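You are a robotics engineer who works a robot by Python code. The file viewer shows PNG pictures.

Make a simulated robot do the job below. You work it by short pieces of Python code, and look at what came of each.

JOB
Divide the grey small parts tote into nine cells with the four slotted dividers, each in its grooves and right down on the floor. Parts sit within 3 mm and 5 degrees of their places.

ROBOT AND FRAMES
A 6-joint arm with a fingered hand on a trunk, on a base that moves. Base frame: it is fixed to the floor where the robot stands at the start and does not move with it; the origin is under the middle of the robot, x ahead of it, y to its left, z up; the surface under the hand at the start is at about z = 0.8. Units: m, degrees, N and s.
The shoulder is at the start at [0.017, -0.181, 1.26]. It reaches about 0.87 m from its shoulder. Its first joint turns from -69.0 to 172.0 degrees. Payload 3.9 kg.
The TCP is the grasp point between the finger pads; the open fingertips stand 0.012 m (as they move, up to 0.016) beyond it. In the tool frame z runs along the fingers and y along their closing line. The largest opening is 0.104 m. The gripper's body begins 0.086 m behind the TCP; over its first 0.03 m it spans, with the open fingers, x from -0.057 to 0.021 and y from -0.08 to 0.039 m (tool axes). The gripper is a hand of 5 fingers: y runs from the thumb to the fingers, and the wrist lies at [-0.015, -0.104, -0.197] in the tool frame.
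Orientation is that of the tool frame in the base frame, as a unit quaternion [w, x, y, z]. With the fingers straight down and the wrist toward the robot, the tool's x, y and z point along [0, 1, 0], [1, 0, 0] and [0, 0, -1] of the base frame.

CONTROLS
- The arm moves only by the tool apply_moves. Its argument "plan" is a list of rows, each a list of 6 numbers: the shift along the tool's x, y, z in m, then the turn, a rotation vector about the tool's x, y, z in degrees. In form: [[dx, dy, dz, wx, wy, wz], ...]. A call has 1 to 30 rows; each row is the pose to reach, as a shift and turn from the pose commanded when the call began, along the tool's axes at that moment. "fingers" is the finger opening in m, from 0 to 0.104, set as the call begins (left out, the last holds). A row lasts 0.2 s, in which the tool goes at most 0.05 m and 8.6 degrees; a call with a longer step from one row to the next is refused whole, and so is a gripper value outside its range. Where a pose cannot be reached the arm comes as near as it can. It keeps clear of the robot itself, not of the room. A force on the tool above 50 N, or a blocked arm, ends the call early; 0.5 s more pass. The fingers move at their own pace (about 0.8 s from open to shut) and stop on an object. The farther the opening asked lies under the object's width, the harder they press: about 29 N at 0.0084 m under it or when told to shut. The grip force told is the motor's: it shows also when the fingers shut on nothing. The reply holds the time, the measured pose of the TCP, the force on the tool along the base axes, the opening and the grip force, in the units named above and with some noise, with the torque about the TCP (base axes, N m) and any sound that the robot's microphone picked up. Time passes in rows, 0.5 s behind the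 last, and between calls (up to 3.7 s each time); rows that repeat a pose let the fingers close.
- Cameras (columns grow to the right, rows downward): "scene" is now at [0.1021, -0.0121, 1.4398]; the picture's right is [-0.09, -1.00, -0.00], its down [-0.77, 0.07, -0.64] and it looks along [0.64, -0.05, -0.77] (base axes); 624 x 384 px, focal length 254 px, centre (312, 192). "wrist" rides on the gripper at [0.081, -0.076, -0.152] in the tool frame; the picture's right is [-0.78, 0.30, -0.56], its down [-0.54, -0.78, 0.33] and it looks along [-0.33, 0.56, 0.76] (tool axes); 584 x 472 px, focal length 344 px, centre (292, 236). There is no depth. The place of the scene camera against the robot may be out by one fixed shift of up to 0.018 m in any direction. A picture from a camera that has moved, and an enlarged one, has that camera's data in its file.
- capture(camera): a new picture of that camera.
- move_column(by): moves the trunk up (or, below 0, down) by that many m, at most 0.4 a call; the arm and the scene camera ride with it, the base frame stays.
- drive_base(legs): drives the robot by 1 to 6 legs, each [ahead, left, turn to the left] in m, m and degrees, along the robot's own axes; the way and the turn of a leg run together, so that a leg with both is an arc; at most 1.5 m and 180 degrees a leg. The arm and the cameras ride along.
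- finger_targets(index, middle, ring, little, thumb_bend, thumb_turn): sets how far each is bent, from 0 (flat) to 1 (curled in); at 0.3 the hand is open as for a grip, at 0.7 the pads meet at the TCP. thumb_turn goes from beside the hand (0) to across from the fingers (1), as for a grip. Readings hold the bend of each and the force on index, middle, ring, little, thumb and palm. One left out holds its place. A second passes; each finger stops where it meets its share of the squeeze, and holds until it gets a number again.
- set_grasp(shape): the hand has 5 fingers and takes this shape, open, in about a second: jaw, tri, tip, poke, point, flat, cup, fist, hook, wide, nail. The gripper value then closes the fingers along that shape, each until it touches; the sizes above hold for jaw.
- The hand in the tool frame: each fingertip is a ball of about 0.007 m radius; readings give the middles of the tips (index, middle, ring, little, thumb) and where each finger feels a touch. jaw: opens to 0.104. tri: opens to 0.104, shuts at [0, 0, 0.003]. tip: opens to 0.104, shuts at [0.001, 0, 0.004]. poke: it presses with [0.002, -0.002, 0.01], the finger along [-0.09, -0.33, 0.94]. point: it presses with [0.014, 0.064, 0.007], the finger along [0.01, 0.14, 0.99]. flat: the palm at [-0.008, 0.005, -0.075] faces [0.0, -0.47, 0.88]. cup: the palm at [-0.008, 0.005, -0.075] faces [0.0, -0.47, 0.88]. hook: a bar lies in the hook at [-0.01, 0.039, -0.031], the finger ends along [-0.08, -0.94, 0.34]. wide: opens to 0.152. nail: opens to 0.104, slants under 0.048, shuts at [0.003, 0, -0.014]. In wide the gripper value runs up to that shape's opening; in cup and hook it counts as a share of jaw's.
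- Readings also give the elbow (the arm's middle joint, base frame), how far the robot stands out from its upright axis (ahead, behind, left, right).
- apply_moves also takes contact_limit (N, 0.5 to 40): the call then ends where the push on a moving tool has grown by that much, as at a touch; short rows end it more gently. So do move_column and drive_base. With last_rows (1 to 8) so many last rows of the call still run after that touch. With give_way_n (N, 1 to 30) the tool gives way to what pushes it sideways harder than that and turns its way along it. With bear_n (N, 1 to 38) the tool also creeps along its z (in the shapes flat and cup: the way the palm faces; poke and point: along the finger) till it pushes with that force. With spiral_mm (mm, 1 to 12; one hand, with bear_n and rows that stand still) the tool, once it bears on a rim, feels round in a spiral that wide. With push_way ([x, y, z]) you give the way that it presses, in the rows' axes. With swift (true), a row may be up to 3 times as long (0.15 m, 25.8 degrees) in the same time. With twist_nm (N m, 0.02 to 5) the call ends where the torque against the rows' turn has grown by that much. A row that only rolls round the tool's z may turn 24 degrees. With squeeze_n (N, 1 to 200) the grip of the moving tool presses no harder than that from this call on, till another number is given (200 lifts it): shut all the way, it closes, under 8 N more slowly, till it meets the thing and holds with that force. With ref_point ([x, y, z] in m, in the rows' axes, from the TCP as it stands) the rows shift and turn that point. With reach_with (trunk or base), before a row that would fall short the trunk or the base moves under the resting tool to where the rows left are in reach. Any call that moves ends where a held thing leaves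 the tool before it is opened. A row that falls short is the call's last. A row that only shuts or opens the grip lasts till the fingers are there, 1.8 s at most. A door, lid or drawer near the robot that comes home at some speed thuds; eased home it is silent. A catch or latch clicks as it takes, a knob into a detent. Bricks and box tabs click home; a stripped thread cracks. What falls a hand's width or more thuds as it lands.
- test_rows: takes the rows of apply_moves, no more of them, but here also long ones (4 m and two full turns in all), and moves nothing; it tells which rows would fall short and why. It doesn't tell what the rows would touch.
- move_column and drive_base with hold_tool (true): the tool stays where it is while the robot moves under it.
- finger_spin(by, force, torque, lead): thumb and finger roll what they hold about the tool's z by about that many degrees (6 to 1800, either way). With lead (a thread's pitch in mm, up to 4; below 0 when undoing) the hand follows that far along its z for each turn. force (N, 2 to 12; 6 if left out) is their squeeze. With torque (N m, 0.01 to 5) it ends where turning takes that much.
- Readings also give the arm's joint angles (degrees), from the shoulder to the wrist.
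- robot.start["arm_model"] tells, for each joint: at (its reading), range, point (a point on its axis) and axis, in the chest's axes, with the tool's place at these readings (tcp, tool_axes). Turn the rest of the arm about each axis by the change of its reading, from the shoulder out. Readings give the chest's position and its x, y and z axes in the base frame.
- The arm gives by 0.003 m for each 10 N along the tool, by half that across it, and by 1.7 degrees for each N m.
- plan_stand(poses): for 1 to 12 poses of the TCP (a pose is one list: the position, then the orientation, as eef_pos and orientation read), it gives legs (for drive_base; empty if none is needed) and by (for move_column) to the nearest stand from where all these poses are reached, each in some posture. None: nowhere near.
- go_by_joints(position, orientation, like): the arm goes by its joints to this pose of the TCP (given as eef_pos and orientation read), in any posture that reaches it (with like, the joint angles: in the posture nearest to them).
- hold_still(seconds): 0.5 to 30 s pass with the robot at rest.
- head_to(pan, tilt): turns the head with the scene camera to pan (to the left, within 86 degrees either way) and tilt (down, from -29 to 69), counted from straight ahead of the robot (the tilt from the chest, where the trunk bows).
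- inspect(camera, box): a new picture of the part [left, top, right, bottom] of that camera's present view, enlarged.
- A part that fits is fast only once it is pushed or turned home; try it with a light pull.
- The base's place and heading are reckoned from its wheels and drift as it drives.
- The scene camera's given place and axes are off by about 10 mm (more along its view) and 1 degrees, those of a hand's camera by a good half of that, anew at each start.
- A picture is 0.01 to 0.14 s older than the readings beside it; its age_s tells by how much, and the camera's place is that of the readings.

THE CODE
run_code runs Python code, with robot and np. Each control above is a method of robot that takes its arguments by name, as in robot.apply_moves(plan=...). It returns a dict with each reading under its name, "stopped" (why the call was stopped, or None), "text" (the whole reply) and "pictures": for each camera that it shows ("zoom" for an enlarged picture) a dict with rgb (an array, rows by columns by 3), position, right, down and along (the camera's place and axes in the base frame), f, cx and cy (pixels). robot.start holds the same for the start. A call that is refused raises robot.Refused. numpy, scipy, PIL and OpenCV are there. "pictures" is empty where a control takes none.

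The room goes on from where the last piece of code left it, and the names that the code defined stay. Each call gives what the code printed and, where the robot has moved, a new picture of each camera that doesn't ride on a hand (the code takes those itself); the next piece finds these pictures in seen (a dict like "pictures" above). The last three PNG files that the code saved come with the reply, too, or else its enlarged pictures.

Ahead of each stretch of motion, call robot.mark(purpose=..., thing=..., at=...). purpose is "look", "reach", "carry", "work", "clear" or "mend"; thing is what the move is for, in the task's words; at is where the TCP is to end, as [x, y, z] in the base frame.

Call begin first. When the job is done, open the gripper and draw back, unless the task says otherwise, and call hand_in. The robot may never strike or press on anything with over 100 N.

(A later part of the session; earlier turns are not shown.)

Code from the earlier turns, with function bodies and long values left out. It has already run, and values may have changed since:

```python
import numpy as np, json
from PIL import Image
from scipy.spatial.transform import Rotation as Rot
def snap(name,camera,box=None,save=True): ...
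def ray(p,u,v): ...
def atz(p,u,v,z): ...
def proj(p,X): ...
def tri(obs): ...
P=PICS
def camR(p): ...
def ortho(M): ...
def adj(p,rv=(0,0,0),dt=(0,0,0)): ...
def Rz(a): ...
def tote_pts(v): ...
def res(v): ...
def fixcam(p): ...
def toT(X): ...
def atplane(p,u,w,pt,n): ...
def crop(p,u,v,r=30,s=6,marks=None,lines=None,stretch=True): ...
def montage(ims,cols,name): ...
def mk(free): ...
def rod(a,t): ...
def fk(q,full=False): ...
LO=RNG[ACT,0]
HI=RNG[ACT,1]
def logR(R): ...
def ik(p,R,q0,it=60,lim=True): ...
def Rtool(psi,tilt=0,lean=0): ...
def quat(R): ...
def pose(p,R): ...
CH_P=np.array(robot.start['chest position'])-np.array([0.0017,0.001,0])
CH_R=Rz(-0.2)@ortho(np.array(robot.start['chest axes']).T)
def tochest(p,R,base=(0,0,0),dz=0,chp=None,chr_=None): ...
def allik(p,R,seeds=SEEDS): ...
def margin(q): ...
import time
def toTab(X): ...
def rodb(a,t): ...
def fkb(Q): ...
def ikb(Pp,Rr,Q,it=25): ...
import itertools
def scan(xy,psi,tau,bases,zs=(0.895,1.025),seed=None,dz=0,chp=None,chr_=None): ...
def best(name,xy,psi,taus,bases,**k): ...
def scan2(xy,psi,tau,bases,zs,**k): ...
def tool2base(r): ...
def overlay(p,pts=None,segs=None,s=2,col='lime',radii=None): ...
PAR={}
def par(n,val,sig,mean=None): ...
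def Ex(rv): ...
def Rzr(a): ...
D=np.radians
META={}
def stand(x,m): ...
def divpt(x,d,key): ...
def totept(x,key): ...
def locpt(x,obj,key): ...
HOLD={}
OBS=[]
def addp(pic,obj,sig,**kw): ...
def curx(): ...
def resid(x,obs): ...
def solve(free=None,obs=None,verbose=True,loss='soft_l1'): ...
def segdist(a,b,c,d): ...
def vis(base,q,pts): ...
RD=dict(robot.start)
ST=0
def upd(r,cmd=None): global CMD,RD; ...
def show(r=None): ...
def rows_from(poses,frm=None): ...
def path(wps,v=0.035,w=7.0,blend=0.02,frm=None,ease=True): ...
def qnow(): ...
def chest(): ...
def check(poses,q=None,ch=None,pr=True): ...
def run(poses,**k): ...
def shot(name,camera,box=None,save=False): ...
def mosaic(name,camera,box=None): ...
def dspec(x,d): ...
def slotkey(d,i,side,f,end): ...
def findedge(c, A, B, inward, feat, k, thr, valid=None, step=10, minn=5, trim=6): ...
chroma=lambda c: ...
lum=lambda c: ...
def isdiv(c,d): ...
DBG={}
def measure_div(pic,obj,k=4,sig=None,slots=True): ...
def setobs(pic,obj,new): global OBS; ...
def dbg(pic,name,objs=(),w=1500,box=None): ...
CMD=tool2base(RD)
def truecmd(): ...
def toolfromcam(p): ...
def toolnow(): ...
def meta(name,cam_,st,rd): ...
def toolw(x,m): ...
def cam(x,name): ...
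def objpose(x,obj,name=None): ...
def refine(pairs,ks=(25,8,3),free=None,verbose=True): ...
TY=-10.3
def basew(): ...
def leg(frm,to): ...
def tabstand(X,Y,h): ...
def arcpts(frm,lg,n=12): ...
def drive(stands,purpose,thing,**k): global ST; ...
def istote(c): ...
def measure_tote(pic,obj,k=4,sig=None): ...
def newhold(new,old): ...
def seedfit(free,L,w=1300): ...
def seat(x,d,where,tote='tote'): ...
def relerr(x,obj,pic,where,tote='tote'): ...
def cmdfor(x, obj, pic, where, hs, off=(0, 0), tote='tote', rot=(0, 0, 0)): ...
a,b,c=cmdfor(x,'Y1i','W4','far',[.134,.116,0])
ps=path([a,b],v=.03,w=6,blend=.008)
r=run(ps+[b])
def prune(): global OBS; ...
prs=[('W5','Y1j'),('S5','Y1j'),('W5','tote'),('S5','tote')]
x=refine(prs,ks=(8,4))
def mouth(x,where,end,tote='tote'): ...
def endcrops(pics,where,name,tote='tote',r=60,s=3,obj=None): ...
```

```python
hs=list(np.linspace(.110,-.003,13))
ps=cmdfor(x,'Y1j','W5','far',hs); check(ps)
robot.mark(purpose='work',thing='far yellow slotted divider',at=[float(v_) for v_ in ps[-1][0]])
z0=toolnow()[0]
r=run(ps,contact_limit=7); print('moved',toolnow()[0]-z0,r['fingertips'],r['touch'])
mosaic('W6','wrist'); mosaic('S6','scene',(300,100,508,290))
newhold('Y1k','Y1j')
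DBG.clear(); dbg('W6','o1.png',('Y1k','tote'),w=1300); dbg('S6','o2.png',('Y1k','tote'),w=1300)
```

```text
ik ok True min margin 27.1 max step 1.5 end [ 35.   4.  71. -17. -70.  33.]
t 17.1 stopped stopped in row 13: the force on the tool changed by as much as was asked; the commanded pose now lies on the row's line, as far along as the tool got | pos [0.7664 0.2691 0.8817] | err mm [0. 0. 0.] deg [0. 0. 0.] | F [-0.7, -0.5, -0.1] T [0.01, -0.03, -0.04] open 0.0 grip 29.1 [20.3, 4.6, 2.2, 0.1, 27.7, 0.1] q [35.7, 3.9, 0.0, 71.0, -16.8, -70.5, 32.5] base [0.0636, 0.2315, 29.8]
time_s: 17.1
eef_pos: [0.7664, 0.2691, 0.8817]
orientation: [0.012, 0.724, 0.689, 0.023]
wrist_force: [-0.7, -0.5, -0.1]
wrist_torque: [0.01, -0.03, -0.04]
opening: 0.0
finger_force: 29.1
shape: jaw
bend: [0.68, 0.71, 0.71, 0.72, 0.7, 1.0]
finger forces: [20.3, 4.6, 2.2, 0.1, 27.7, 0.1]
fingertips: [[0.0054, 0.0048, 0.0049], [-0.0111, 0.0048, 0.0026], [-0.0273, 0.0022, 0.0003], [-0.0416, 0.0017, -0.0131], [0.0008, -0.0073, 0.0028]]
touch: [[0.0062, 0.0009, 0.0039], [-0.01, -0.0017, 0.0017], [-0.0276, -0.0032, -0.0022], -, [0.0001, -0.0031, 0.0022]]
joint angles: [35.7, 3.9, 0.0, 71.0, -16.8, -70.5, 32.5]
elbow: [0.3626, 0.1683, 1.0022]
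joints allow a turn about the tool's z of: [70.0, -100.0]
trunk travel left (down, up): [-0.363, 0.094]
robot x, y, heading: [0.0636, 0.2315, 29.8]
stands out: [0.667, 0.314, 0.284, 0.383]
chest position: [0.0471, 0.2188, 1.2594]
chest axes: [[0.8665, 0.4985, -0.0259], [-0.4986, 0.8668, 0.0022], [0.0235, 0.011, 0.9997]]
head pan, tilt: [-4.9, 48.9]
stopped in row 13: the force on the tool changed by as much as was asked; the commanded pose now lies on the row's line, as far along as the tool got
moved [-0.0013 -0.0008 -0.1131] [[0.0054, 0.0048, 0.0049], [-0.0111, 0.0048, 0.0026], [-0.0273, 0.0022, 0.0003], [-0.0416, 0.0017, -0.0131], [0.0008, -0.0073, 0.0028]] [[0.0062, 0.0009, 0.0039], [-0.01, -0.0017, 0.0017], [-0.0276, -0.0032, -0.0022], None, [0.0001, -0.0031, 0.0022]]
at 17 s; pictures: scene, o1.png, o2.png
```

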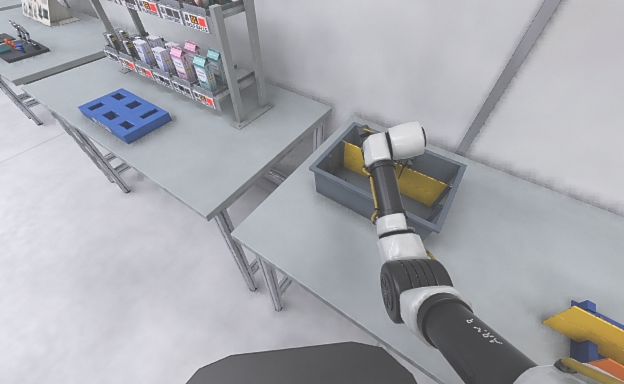

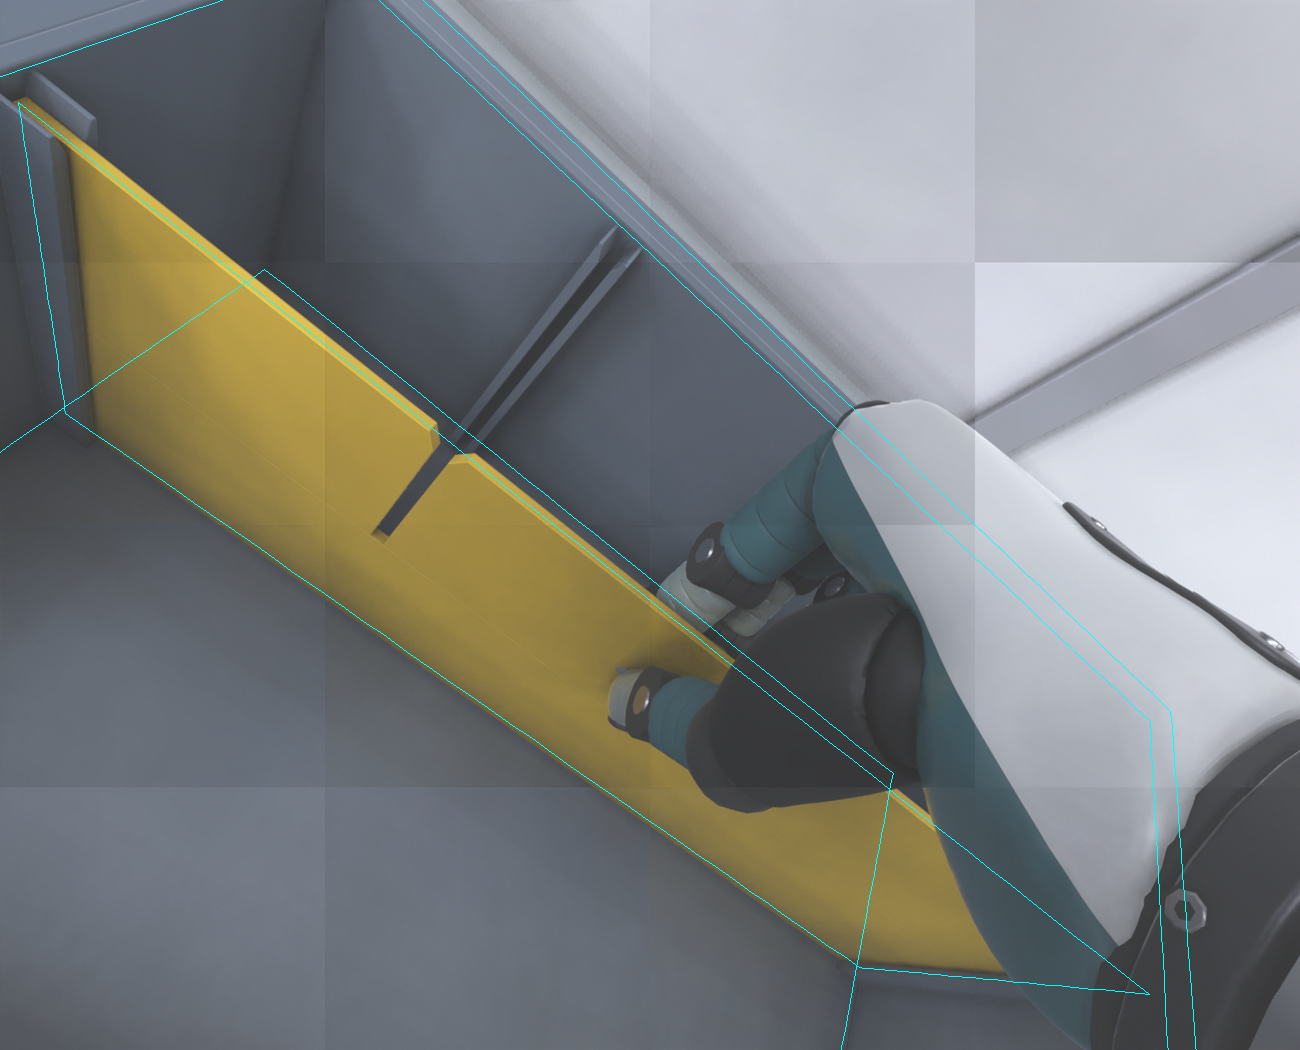

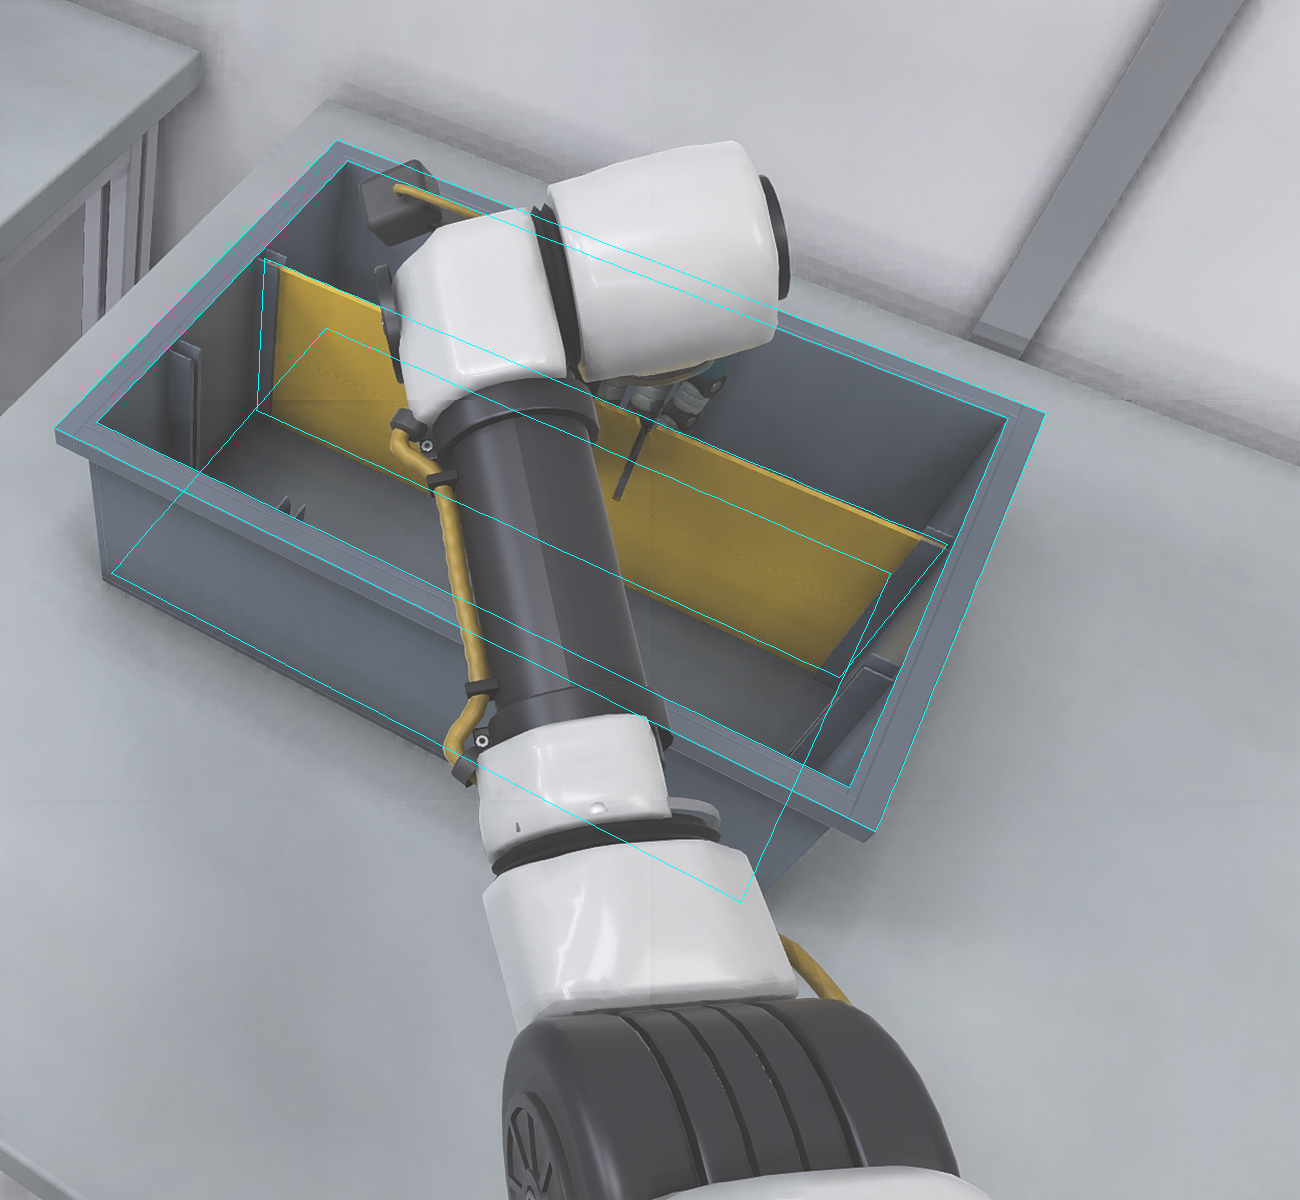

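```python
st_=META['S6']['stop']; par('h'+st_,[0,0,0],D(.05))
_md=measure_div
def measure_div(pic,obj,k=4,sig=None,slots=True):
    out=_md(pic,obj,k,sig,slots)
    if (pic,obj) in INTOTE: out=[o for o in out if not(isinstance(o[2][0],str) and o[2][0][1]==o[2][1][1])]  # the ends are hidden by the ribs
    return out
INTOTE={('W6','Y1k'),('S6','Y1k')}
prs=[('W6','Y1k'),('S6','Y1k'),('W6','tote'),('S6','tote')]
x=refine(prs,ks=(10,4),free=['Y1k',st_,'h'+st_],verbose=False); x=solve(verbose=False)
relerr(x,'Y1k','W6','far'); print(x['zt'],x['dv'],x['tt'],x[st_]*1000)
def scanR(p,R,bases,zs,seed):
    N=len(bases); B=Rot.from_euler('z',bases[:,2:3],degrees=True).as_matrix()
    cp=np.c_[bases[:,:2],np.zeros(N)]+B@CH_P; cR=B@CH_R; Q=np.tile(np.array(seed,float),(N,1)); sc=np.full(N,1e9);Qs=[]
    for z in zs:
        Pp=np.einsum('nji,nj->ni',cR,np.array([p[0],p[1],z])-cp); Q,ok,sv=ikb(Pp,cR.transpose(0,2,1)@R,Q,it=20); Qs.append(Q)
        sc=np.minimum(sc,np.where(ok,np.minimum(np.minimum(Q-LO,HI-Q).min(1),sv*400),-99))
    return sc,Qs
tc=toTab(np.r_[x['tote'][:2],0]); print(tc)
RK={d:tuple(toTab(np.r_[x[d][:2],0])[:2]) for d in ('Y2','O1','O2')}
INH=(HOLD['Y1j']@Ex(x['Y1j'][3:])@HOLD['Y1j'].T).T   # extra turn of the tool that undoes the turn in the hand
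bb=np.array(list(itertools.product((0.02,0.05),np.arange(-0.04,0.41,0.02),np.arange(50,101,5))))
for tau in (-30,-35):
    sc,Qs=scanR((tc[0]-.0555,tc[1]),Rtool(180,tau)@INH,bb,(.885,1.005),[20,55,70,98,-96,-130]); print('place',tau)
    for i in np.argsort(-sc)[:8]: print('  ',bb[i],round(sc[i]),np.round(Qs[0][i]),np.round(Qs[1][i]))
    b2=np.array(list(itertools.product((0.0,0.03),np.arange(-0.12,0.21,0.04),np.arange(-20,31,5))))
    sc,Qs=scanR(RK['Y2'],Rtool(0,tau),b2,(.885,1.02),[20,0,95,-40,-80,0]); print('pick',tau)
    for i in np.argsort(-sc)[:8]: print('  ',b2[i],round(sc[i]),np.round(Qs[0][i]),np.round(Qs[1][i]))
```

```text
offset from seat (across, along, up) mm {'BLc': array([-1.6,  0.1,  2.5]), 'BRc': array([-0.9,  0.1,  1.8]), 'TLc': array([-1.7, -0.1,  2.5]), 'TRc': array([-0.8, -0.1,  1.8])} deg [0.13 0.   0.13]
[0.7949] [0.3441 0.2437 0.0076 0.1041 0.0031 0.0523 0.005 ] [0.2469 0.3481 0.1144 0.0141 0.0078 0.0034 0.004 ] [-0.3563  0.1494 -0.4383  0.2733  0.9467 -0.0515]
[0.6837 0.4009 0.    ]
place -30
   [ 0.05  0.1  80.  ] 17 [  17.   60.   67.  102.  -96. -134.] [  17.   74.   77.  116.  -97. -123.]
   [ 0.05  0.2  70.  ] 16 [  14.   60.   76.  103.  -98. -135.] [  15.   74.   85.  118.  -99. -125.]
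   [ 0.05  0.26 65.  ] 15 [  11.   61.   79.  104. -100. -137.] [  12.   76.   87.  121.  -99. -128.]
   [ 0.05  0.14 75.  ] 15 [  18.   58.   71.  100.  -98. -134.] [  19.   71.   81.  114. -100. -122.]
   [ 0.05  0.06 85.  ] 15 [  17.   62.   63.  103.  -94. -135.] [  15.   76.   73.  118.  -94. -124.]
   [ 0.05  0.16 75.  ] 15 [  12.   62.   74.  105.  -95. -135.] [  10.   78.   82.  122.  -94. -126.]
   [ 0.02  0.18 75.  ] 15 [  15.   62.   65.  103. -100. -140.] [  13.   77.   75.  120.  -99. -130.]
   [ 0.05  0.04 85.  ] 15 [  25.   58.   58.   96.  -98. -135.] [  25.   69.   70.  108. -100. -122.]
pick -30
   [ 0.   0.2 -5. ] 26 [ 24.  10.  87. -12. -68. -16.] [ 35.  11.  97.  -9. -89. -21.]
   [  0.    0.2 -10. ] 26 [ 28.   3.  82. -15. -66. -20.] [ 39.   3.  92. -13. -86. -26.]
   [  0.03   0.2  -10.  ] 25 [ 23.   4.  90. -14. -68. -20.] [ 35.   5. 100. -12. -90. -26.]
   [ 0.    0.16 -5.  ] 25 [ 23.   4.  89. -18. -69. -16.] [ 35.   4.  99. -16. -90. -23.]
   [0.  0.2 0. ] 24 [ 19.  17.  91.  -8. -70. -10.] [ 30.  20. 102.  -4. -91. -15.]
   [ 0.03  0.2  -5.  ] 23 [ 19.  11.  94. -11. -71. -15.] [ 31.  13. 105.  -7. -92. -21.]
   [0.  0.2 5. ] 23 [ 13.  25.  96.  -4. -71.  -2.] [ 24.  31. 107.   4. -92.  -6.]
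   [ 0.   0.2 10. ] 23 [  5.  35. 100.   1. -71.   8.] [ 13.  47. 113.  14. -90.   8.]
place -35
   [ 0.05  0.18 70.  ] 19 [  15.   58.   74.  103.  -96. -138.] [  16.   72.   84.  118.  -96. -128.]
   [ 0.05  0.08 80.  ] 18 [  19.   59.   65.  102.  -94. -138.] [  19.   72.   76.  115.  -94. -126.]
   [ 0.05  0.12 75.  ] 18 [  19.   57.   69.  100.  -96. -137.] [  21.   69.   80.  113.  -97. -125.]
   [ 0.05  0.24 65.  ] 17 [  12.   59.   78.  105.  -98. -140.] [  13.   74.   86.  121.  -97. -131.]
   [ 0.05  0.02 85.  ] 17 [  27.   56.   55.   96.  -95. -139.] [  26.   68.   69.  108.  -98. -125.]
   [ 0.05  0.14 75.  ] 16 [  13.   61.   72.  106.  -93. -138.] [  12.   76.   82.  121.  -92. -129.]
   [ 0.02  0.16 75.  ] 16 [  17.   61.   63.  104.  -98. -144.] [  15.   75.   74.  119.  -97. -133.]
   [ 0.05  0.04 85.  ] 16 [  19.   60.   60.  103.  -92. -139.] [  17.   74.   72.  117.  -92. -127.]
pick -35
   [ 0.   0.2 -5. ] 29 [ 23.   7.  86. -19. -65. -16.] [ 34.   9.  97. -15. -86. -24.]
   [0.  0.2 0. ] 26 [ 19.  14.  90. -15. -68. -11.] [ 30.  17. 102. -10. -89. -18.]
   [ 0.03  0.2  -5.  ] 26 [ 18.   9.  93. -17. -68. -16.] [ 30.  10. 104. -14. -89. -24.]
   [ 0.03  0.16 -5.  ] 25 [ 18.   2.  95. -24. -69. -17.] [ 30.   2. 106. -21. -90. -26.]
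   [  0.03   0.2  -10.  ] 25 [ 22.   2.  89. -20. -65. -21.] [ 33.   2. 100. -18. -86. -29.]
   [0.   0.16 0.  ] 25 [ 19.   8.  92. -21. -69. -12.] [ 30.  10. 103. -18. -90. -21.]
   [0.   0.12 0.  ] 25 [ 19.   2.  93. -28. -70. -12.] [ 31.   2. 103. -26. -90. -23.]
   [ 0.    0.16 -5.  ] 24 [ 23.   1.  87. -24. -66. -16.] [ 34.   2.  98. -22. -87. -25.]
at 17 s; pictures: none, as the robot has not moved
```

```python
def body(q,cp,cR):
    xx,R,J,A=fk(q,True); W=lambda a:cp+cR@a; off=(J[4]-J[3])@A[4]; wc=J[4]-A[4]*off
    caps=[('upper',J[1],J[2],.055),('elbow',J[2],J[3],.058),('fore',J[3],wc,.042),('wrist',wc,J[4]+A[4]*.05*np.sign(off),.042),('palm',J[4],xx+R@[-.015,-.005,-.085],.045),('cam',xx+R@[.083,-.08,-.158],xx+R@[.083,-.08,-.159],.032)]
    return [(n,W(a),W(b),r) for n,a,b,r in caps]
def clear(caps,present=('Y2','O1','O2')):
    x=curx(); boxes=[]; R,t=objpose(x,'tote'); boxes.append(('tote',R,t+[0,0,.0575],np.array([.139,.19,.0575])))
    for d in present:
        R,t=objpose(x,d); boxes.append((d,R,t+[0,0,.052],np.array([.002,.173 if d[0]=='Y' else .123,.052])))
    boxes.append(('table',Rz(TY),Rz(TY)@[.6,.03,.77],np.array([.31,.65,.025]))); boxes.append(('wall',Rz(TY),Rz(TY)@[1.41,0,1],np.array([.5,2,1])))
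    out={}
    for n,a,b,r in caps:
        S=np.linspace(a,b,12)
        for bn,R,t,hx in boxes:
            d=np.linalg.norm(np.maximum(np.abs((S-t)@R)-hx,0),axis=1).min()-r
            if d<out.get(n,(9,))[0]: out[n]=(round(float(d),3),bn)
    return out
def odo2w(p,R=None):
    SR,St=stand(curx(),dict(st=ST)); return SR@p+St if R is None else (SR@p+St,SR@R)
def w2odo(p,R):
    SR,St=stand(curx(),dict(st=ST)); return SR.T@(p-St),SR.T@R
def checkall(ps,present,q=None):
    Q=check(ps,q); cp,cR=odo2w(*chest()); out={}
    for q_ in Q:
        for n,v_ in clear(body(q_,cp,cR),present).items():
            if v_[0]<out.get(n,(9,))[0]: out[n]=v_
    print(out); return Q
def checkdrive(q,frm,stands,present):
    out={}
    for to in stands:
        for b in arcpts(frm,leg(frm,to),15):
            for n,v_ in clear(body(q,np.r_[b[:2],0]+Rz(b[2])@CH_P,Rz(b[2])@CH_R),present).items():
                if v_[0]<out.get(n,(9,))[0]: out[n]=v_
        frm=to
    print('drive',out)
def carried(p,R,stand_to):
    # the odometry-frame pose now that becomes world pose (p,R) once the base is at stand_to
    b=np.array(RD['robot x, y, heading']); M=Rz(b[2]-stand_to[2]); return M@(p-np.r_[stand_to[:2],0])+np.r_[b[:2],0],M@R
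RSTAND=tabstand(.025,.19,0); yawR=np.degrees(x['rack'][1])
RY2=Rtool(yawR,-30); pre=carried(np.r_[x['Y2'][:2],.96],RY2,RSTAND)
robot.mark(purpose='work',thing='far yellow slotted divider',at=[float(v_) for v_ in CMD[0]-[0,0,.002]])
r=run([(CMD[0]-[0,0,.002],CMD[1])])
up=(np.r_[CMD[0][:2],.95],CMD[1])
ps=[CMD,CMD]+path([up,pre],v=.035,w=7,blend=.012); Q=checkall(ps,('Y2','O1','O2')); checkdrive(Q[-1],basew(),[RSTAND],('Y2','O1','O2'))
print(np.array([p_[0] for p_ in ps]))
robot.mark(purpose='clear',thing='far yellow slotted divider',at=[float(v_) for v_ in pre[0]])
r=run(ps,fingers=.04)
mosaic('S7','scene',(300,100,508,290)); shot('w7','wrist',save=True)
DBG.clear(); dbg('S7','o2.png',(),w=1300)
```

```text
t 17.5 stopped None | pos [0.7664 0.2691 0.8816] | err mm [0.  0.  1.9] deg [ 0.08 -0.08  0.08] | F [-1.0, -0.3, 2.7] T [-0.01, 0.0, -0.04] open 0.0 grip 29.2 [20.6, 4.5, 1.9, 0.1, 28.2, 0.0] q [35.6, 3.9, 0.0, 71.0, -16.9, -70.3, 32.6] base [0.0636, 0.2315, 29.8]
ik ok True min margin 27.1 max step 6.7 end [ 19.  20. 106.  -5. -85. -11.]
{'upper': (0.124, 'table'), 'elbow': (0.102, 'tote'), 'fore': (0.085, 'tote'), 'wrist': (0.099, 'tote'), 'palm': (0.009, 'tote'), 'cam': (0.093, 'tote')}
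drive {'upper': (0.113, 'O2'), 'elbow': (0.076, 'O2'), 'fore': (0.092, 'O2'), 'wrist': (0.162, 'tote'), 'palm': (0.085, 'tote'), 'cam': (0.113, 'tote')}
[[0.7664 0.2691 0.8797]
 [0.7664 0.2691 0.8797]
 [0.7664 0.2691 0.8961]
 [0.7664 0.269  0.9288]
 [0.7631 0.2603 0.9496]
 [0.7549 0.2387 0.952 ]
 [0.7464 0.2164 0.9535]
 [0.7379 0.1941 0.955 ]
 [0.7294 0.1718 0.9565]
 [0.721  0.1494 0.958 ]
 [0.7125 0.1271 0.9595]
 [0.7095 0.1193 0.96  ]]
t 22.2 stopped None | pos [0.7097 0.1182 0.9603] | err mm [ 0.2 -1.1  0.3] deg [-0.2  -0.34  0.06] | F [0.8, 0.1, -0.4] T [-0.04, -0.03, 0.01] open 0.0404 grip 0.1 [0.1, 0.0, 0.0, 0.0, 0.0, 0.0] q [18.9, 20.1, 0.0, 106.9, -5.6, -85.1, -10.9] base [0.0636, 0.2315, 29.8]
at 22 s; pictures: scene, w7.png, o2.png
```

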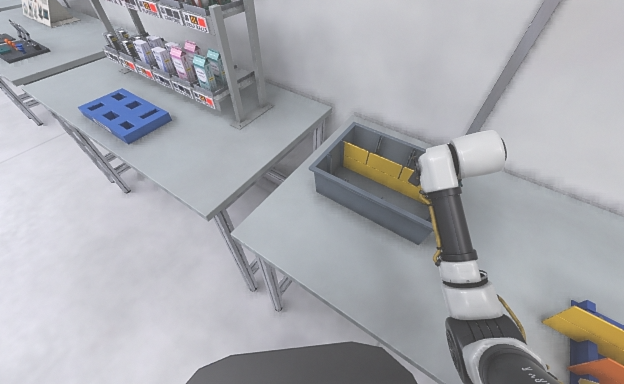

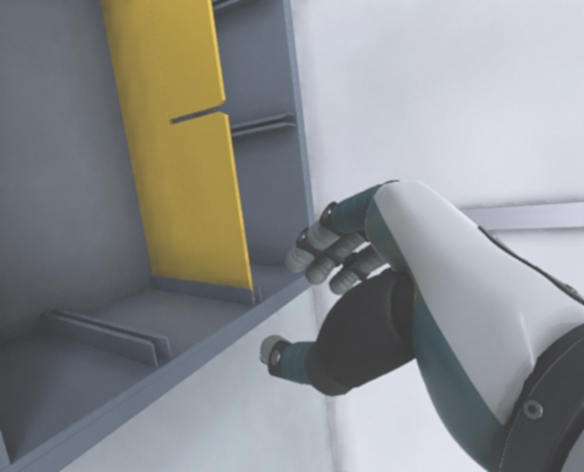

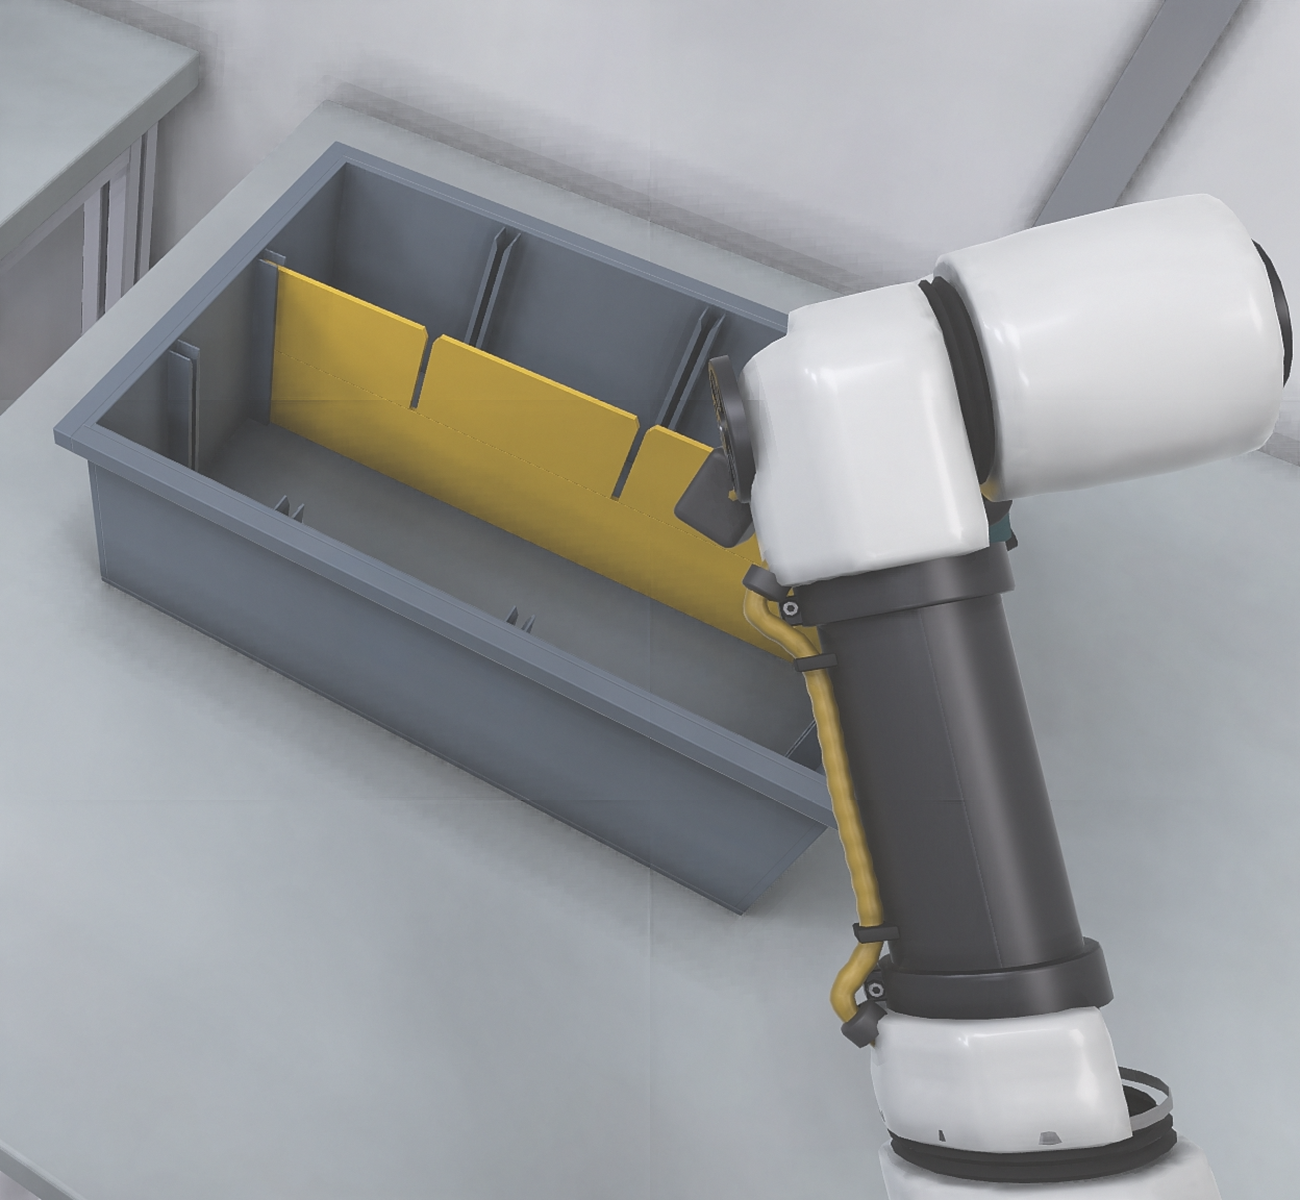

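```python
SEAT={}
_op=objpose
def objpose(x,obj,name=None):
    if obj in SEAT:
        R,t=seat(x,obj[:2],*SEAT[obj]); v=x[obj]; return R@Ex(v[3:]),t+R@v[:3]
    return _op(x,obj,name)
def addseat(obj,where,tote='tote'): SEAT[obj]=(where,tote); par(obj,np.zeros(6),[.0006,.001,.004,D(.5),D(.5),D(.2)])
addseat('Y1s','far'); mosaic('W7','wrist',(0,0,438,472))
st_=META['S7']['stop']; par('h'+st_,[0,0,0],D(.05))
prs=[('W7','Y1s'),('S7','Y1s'),('W7','tote'),('S7','tote')]; INTOTE|={('W7','Y1s'),('S7','Y1s')}
x=refine(prs,ks=(12,5),free=['Y1s',st_,'h'+st_],verbose=False); prune(); t0=time.time(); x=solve(verbose=False); print(time.time()-t0)
print(x['Y1s']*1000,x['zt'],x['dv'],x['tt'],x[st_]*1000,x['wr_dt']*1000,x['wr_rv']*1000)
dbg('W7','o1.png',('Y1s','tote'),w=900)
r=drive([RSTAND],'reach','near yellow slotted divider')
mosaic('W8','wrist'); mosaic('S8','scene',(400,150,608,340))
DBG.clear(); dbg('W8','o2.png',('Y2','O1'),w=1100); dbg('S8','o3.png',('Y2','O1','O2'),w=1100)
```

```text
8.390977382659912
[-0.1958  0.2801  1.0565 -1.4415  1.1754 -1.246 ] [0.7957] [0.3452 0.2445 0.0076 0.1044 0.0031 0.0525 0.005 ] [0.2476 0.3492 0.1148 0.0141 0.0079 0.0035 0.004 ] [ 0.141   0.4241 -0.3893  0.7337  0.1457  0.2439] [  1.3967  -3.6615 -12.0066] [ 2.3599 -4.0819  7.8332]
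legs [[ -0.021  -0.05  -39.99 ]] expected [  0.0519   0.1799 -10.1905]
t 24.6 stopped None | pos [ 0.46   -0.3317  0.9613] | err mm [0. 0. 0.] deg [0. 0. 0.] | F [0.6, 0.0, 0.4] T [-0.01, -0.01, 0.0] open 0.0404 grip 0.0 [0.0, 0.0, 0.0, 0.0, 0.2, 0.0] q [19.0, 19.9, 0.0, 106.8, -5.7, -85.0, -10.9] base [0.0512, 0.1781, -11.2]
at 25 s; pictures: scene, o1.png, o2.png, o3.png
```

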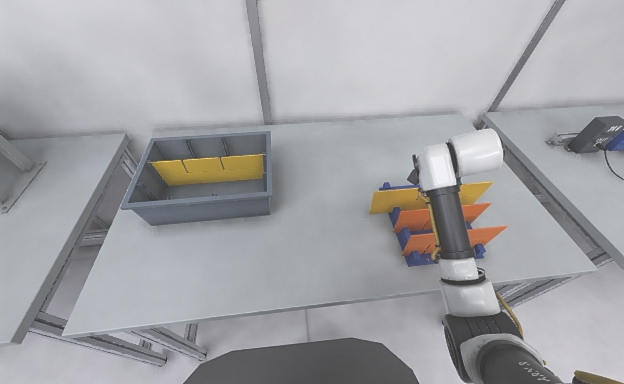

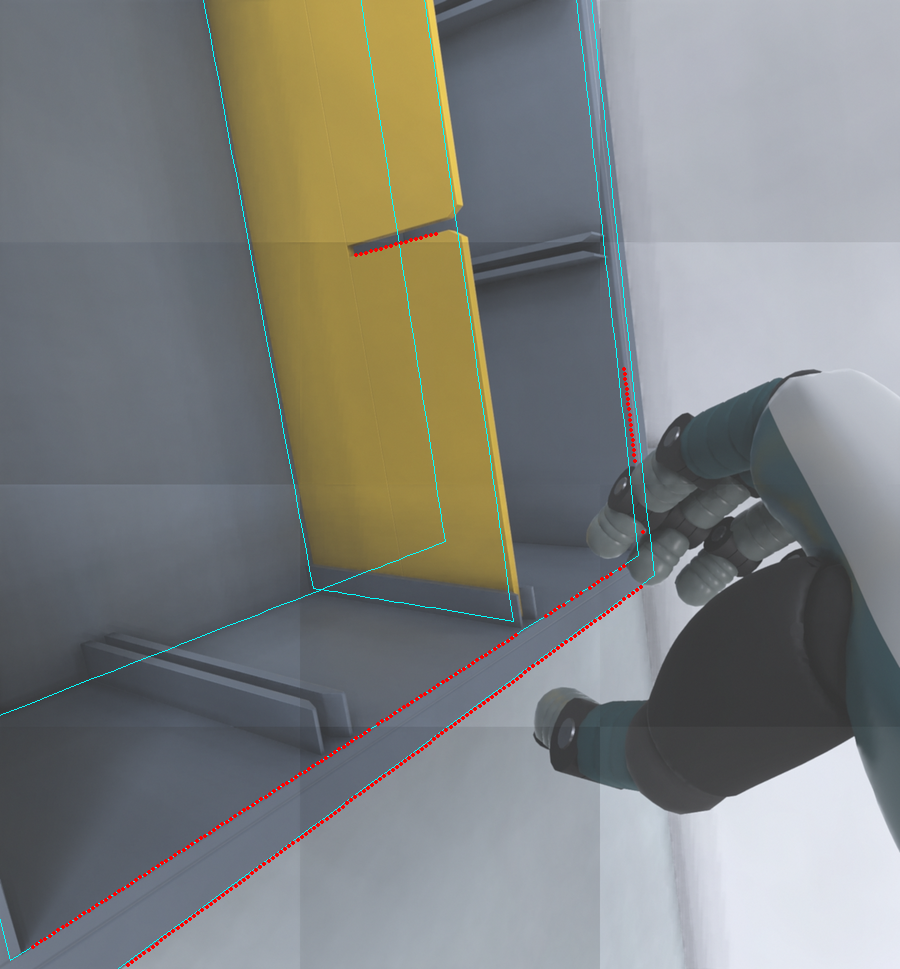

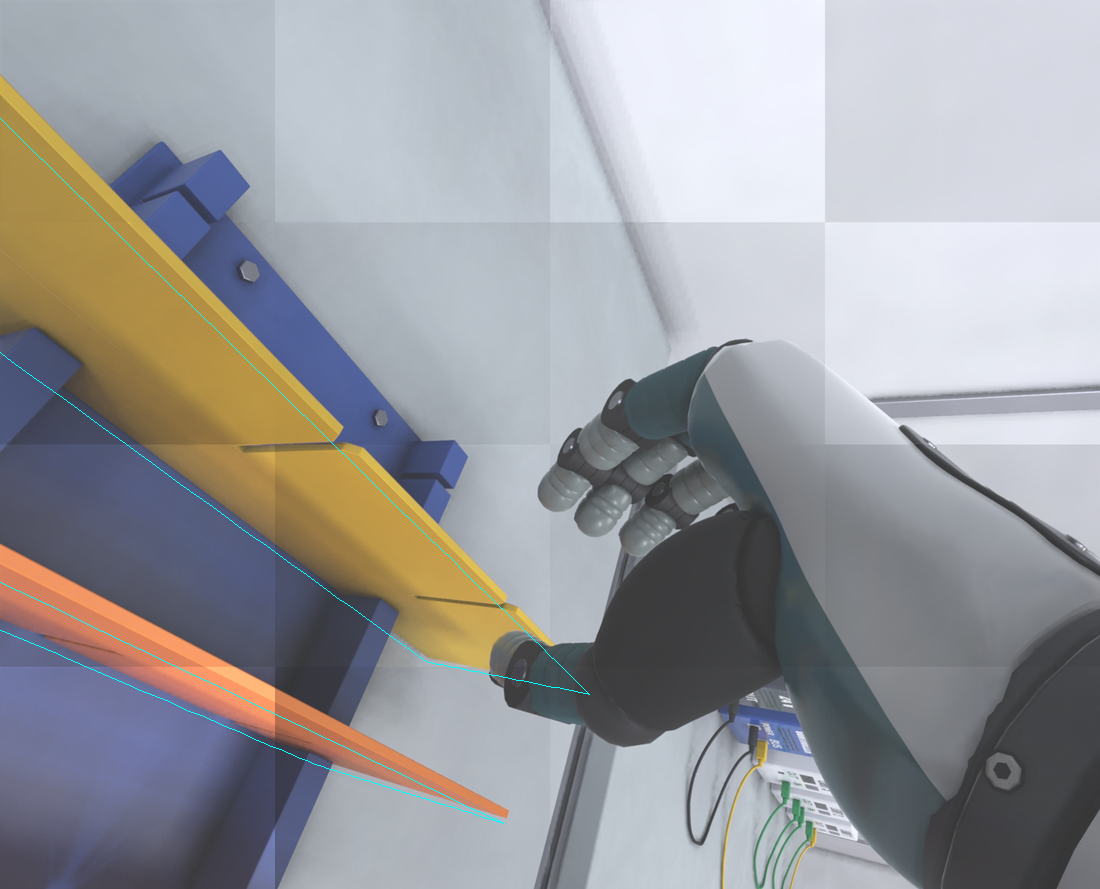

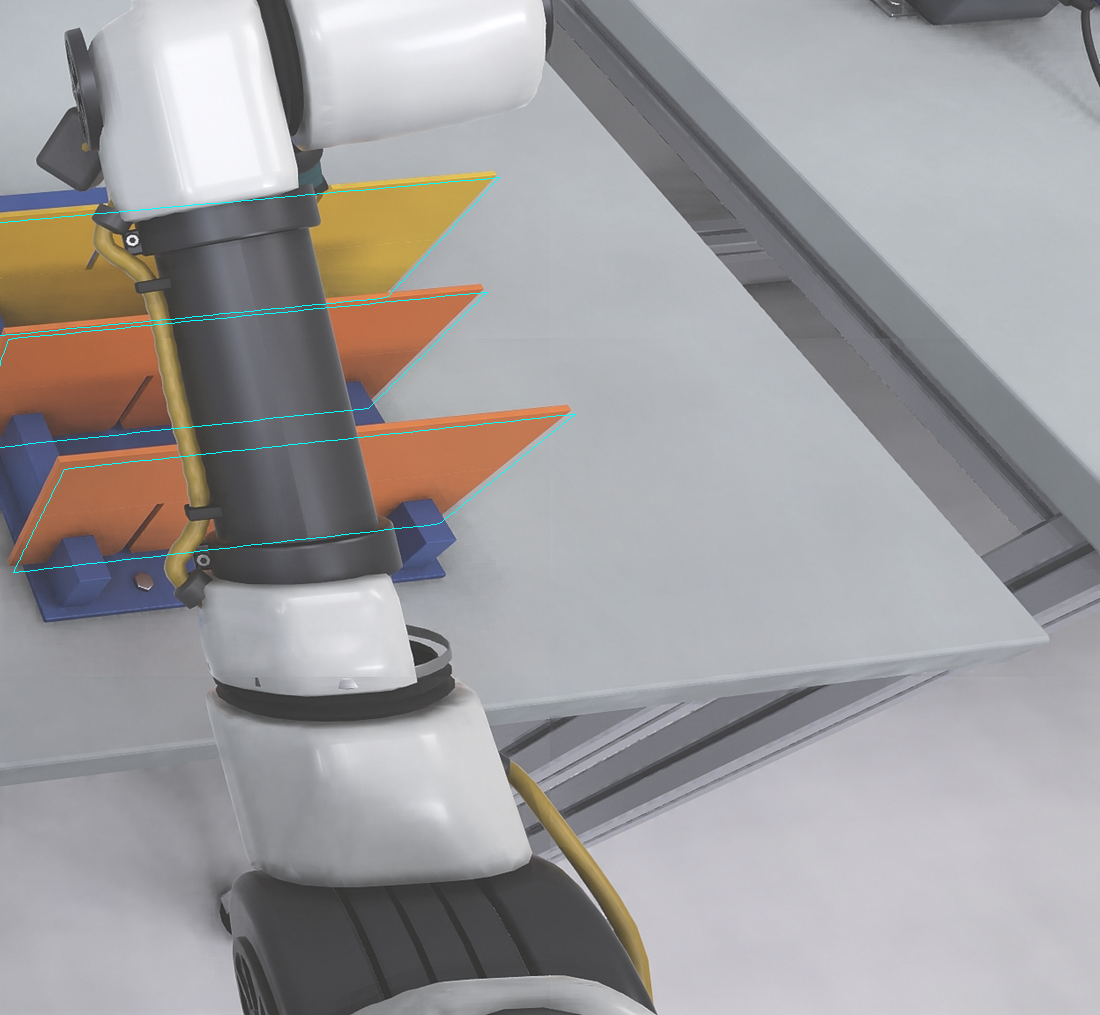

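```python
def automosaic(name,objs,mg=8):
    shot('_tmp','scene'); x=curx(); c=cam(x,'_tmp'); U=[]
    for ob in objs:
        R,t=objpose(x,ob,'_tmp'); ks=['o_FL','o_FR','o_NL','o_NR','b_NL','b_NR','b_FL','b_FR'] if ob.startswith('tote') else ['TLc','TRc','BLc','BRc']
        U+=[proj(c,R@locpt(x,ob,k)+t) for k in ks]
    U=np.array(U); lo=np.maximum(U.min(0)-mg,0); hi=np.minimum(U.max(0)+mg,[624,384])
    if 'h'+META['_tmp']['stop'] not in PAR: par('h'+META['_tmp']['stop'],[0,0,0],D(.05))
    return mosaic(name,'scene',(*lo,*hi))
automosaic('S8',('Y2','O1','O2')); automosaic('T8',('tote',))
OBS=[o for o in OBS if o[0]!='W7']
s7=META['W7']['stop']; PAR[s7]['v']*=0
refine([('W7','Y1s')],ks=(25,10),free=[s7],verbose=False); refine([('W7','Y1s'),('W7','tote')],ks=(8,4),free=[s7],verbose=False); dbg('W7','o1.png',('Y1s','tote'),w=800)
st_=META['S8']['stop']; INTOTE.add(('T8','Y1s'))
sp=[('S8','Y2'),('S8','O1'),('S8','O2')]
refine(sp,ks=(36,16,6),free=['st2'],verbose=False)
prs=sp+[('W8','Y2'),('W8','O1'),('T8','tote'),('T8','Y1s')]
refine(prs,ks=(16,8,4),free=['st2',st_,'h'+st_],verbose=False)
dbg('W8','o2.png',('Y2','O1'),w=1100); dbg('S8','o3.png',('Y2','O1','O2'),w=1100)
x=solve()
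```

```text
chi2 422.2 n 568 it 3
sc_rv [ 3.0616 23.5147  5.837 ] +- [0.4 1.1 1.3]
sc_dt [7.5368 5.4414 2.2573] +- [6.2 6.2 7.7]
sc_sh [ 2.7468  4.7864 -7.107 ] +- [6.9 6.3 7.1]
wr_rv [ 3.0022 -5.6235  6.7387] +- [1.2 0.8 1.3]
wr_dt [  0.9519  -3.6484 -13.2466] +- [0.4 0.5 0.8]
zt [797.9641] +- [0.7]
dv [343.9982 243.5312   7.5831 104.0107   3.0816  52.3114   4.9572] +- [0.7 0.5 0.1 0.2 0.  0.2 0.1]
sl [ 75.241  -35.0754  30.0823 -55.1386] +- [0.2 0.1 0.1 0.2]
tt [246.7694 347.7454 114.3187  14.096    7.8443   3.4368   3.9914] +- [0.5 0.8 0.3 0.  0.7 0.7 0.7]
tote [ 742.6238  274.1322 -180.6446] +- [1.3 1.5 1.8]
rack [   7.0531 -182.3979] +- [0.4 3.1]
Y1 [ 548.2047 -329.674     0.1052    0.9053] +- [0.6 0.5 2.6 1.4]
Y2 [ 479.2472 -316.9695    0.0547    0.4715] +- [0.6 0.5 2.6 0.9]
O1 [ 410.2057 -304.183    -0.0913    0.2729] +- [0.7 0.6 2.6 0.9]
O2 [ 341.1961 -291.5053   -0.1861    1.1628] +- [0.8 0.7 2.6 0.9]
sw [1.9709] +- [0.1]
n0 [ 0.8375 -0.6771  0.7479 -0.4349 -0.5861  0.9693] +- [0.3 0.3 0.3 0.9 1.  0.7]
n1 [ 1.9974 -0.6556 -0.5274 -0.7631  0.3301 -0.4225] +- [0.2 0.3 0.3 1.  1.  0.6]
n3 [ 2.076  -0.3828  0.1735 -0.3196 -1.6926 -0.5023] +- [0.2 0.6 0.6 1.4 0.9 0.7]
n4 [ 0.5994 -0.5686  1.0683 -1.1691 -0.7142  1.1837] +- [0.2 0.3 0.3 1.  0.9 0.6]
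Y1h [  0.5282  -1.0175   3.5782 -23.3872  15.8103 -89.8122] +- [0.4 0.6 0.6 1.3 1.5 1.9]
st1 [ 5.4587  1.1797 -2.0154] +- [1.1 1.4 0.6]
n5 [-1.3012  0.3941  0.8679  0.2533 -1.0696  0.6302] +- [0.2 0.2 0.2 0.8 0.8 0.8]
Y1i [   0.3674   -0.2618    3.8082  -22.8771   50.0193 -133.1467] +- [0.4 0.6 0.6 0.9 1.4 1.8]
hn5 [-0.0113 -1.0536  1.249 ] +- [0.4 0.3 0.4]
n6 [-0.5575 -0.7016  0.325  -1.2634  0.8035  0.019 ] +- [0.2 0.2 0.2 0.8 1.  0.8]
Y1j [   0.2415   -0.3351    3.7729  -21.8427   51.7548 -128.5327] +- [0.4 0.6 0.6 0.9 1.4 1.8]
hn6 [-0.1847 -1.2629  0.5979] +- [0.5 0.3 0.5]
n7 [-0.2653 -0.0384 -0.3151 -0.4394  0.3911  0.3265] +- [0.3 0.2 0.2 1.  1.1 1.1]
Y1k [   0.1137   -0.3823    3.593   -19.0106   52.2015 -129.4093] +- [0.4 0.6 0.7 1.9 2.  2.1]
hn7 [ 0.1534 -0.9761  0.0379] +- [0.4 0.3 0.4]
n9 [-0.4597  0.2379 -1.0113  5.1531  3.4967 -1.172 ] +- [0.2 0.2 0.2 0.9 1.  0.9]
Y1s [ 0.2743  0.1042  0.5862 -0.4124  1.4287  0.2493] +- [0.4 0.2 0.8 1.8 2.2 2. ]
hn9 [-0.1909 -0.9185  0.2325] +- [0.4 0.2 0.4]
st2 [-0.9543  0.4573  4.0946] +- [0.3 0.4 0.6]
n10 [ 0.8102 -0.7756 -0.222  -1.6436  1.2267 -2.405 ] +- [0.3 0.3 0.2 0.9 1.  0.8]
hn10 [ 0.0981 -0.1414 -0.2632] +- [0.3 0.2 0.6]
  big d0b O1 TLn [1.3 0.5]
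  big d0b O2 TLn [1.9 0.7]
  big t0b tote b_FR [ 0.1 -1.3]
  big W1 Y2 ['BLn', 'BRn'] [-3.6  0.7]
  big W4 tote ['i_NL', 'i_NR'] [2.9 2.4]
  big T8 tote ['o_FR', 'o_NR'] [ 2.4 -0.7]
at 25 s; pictures: o1.png, o2.png, o3.png
```

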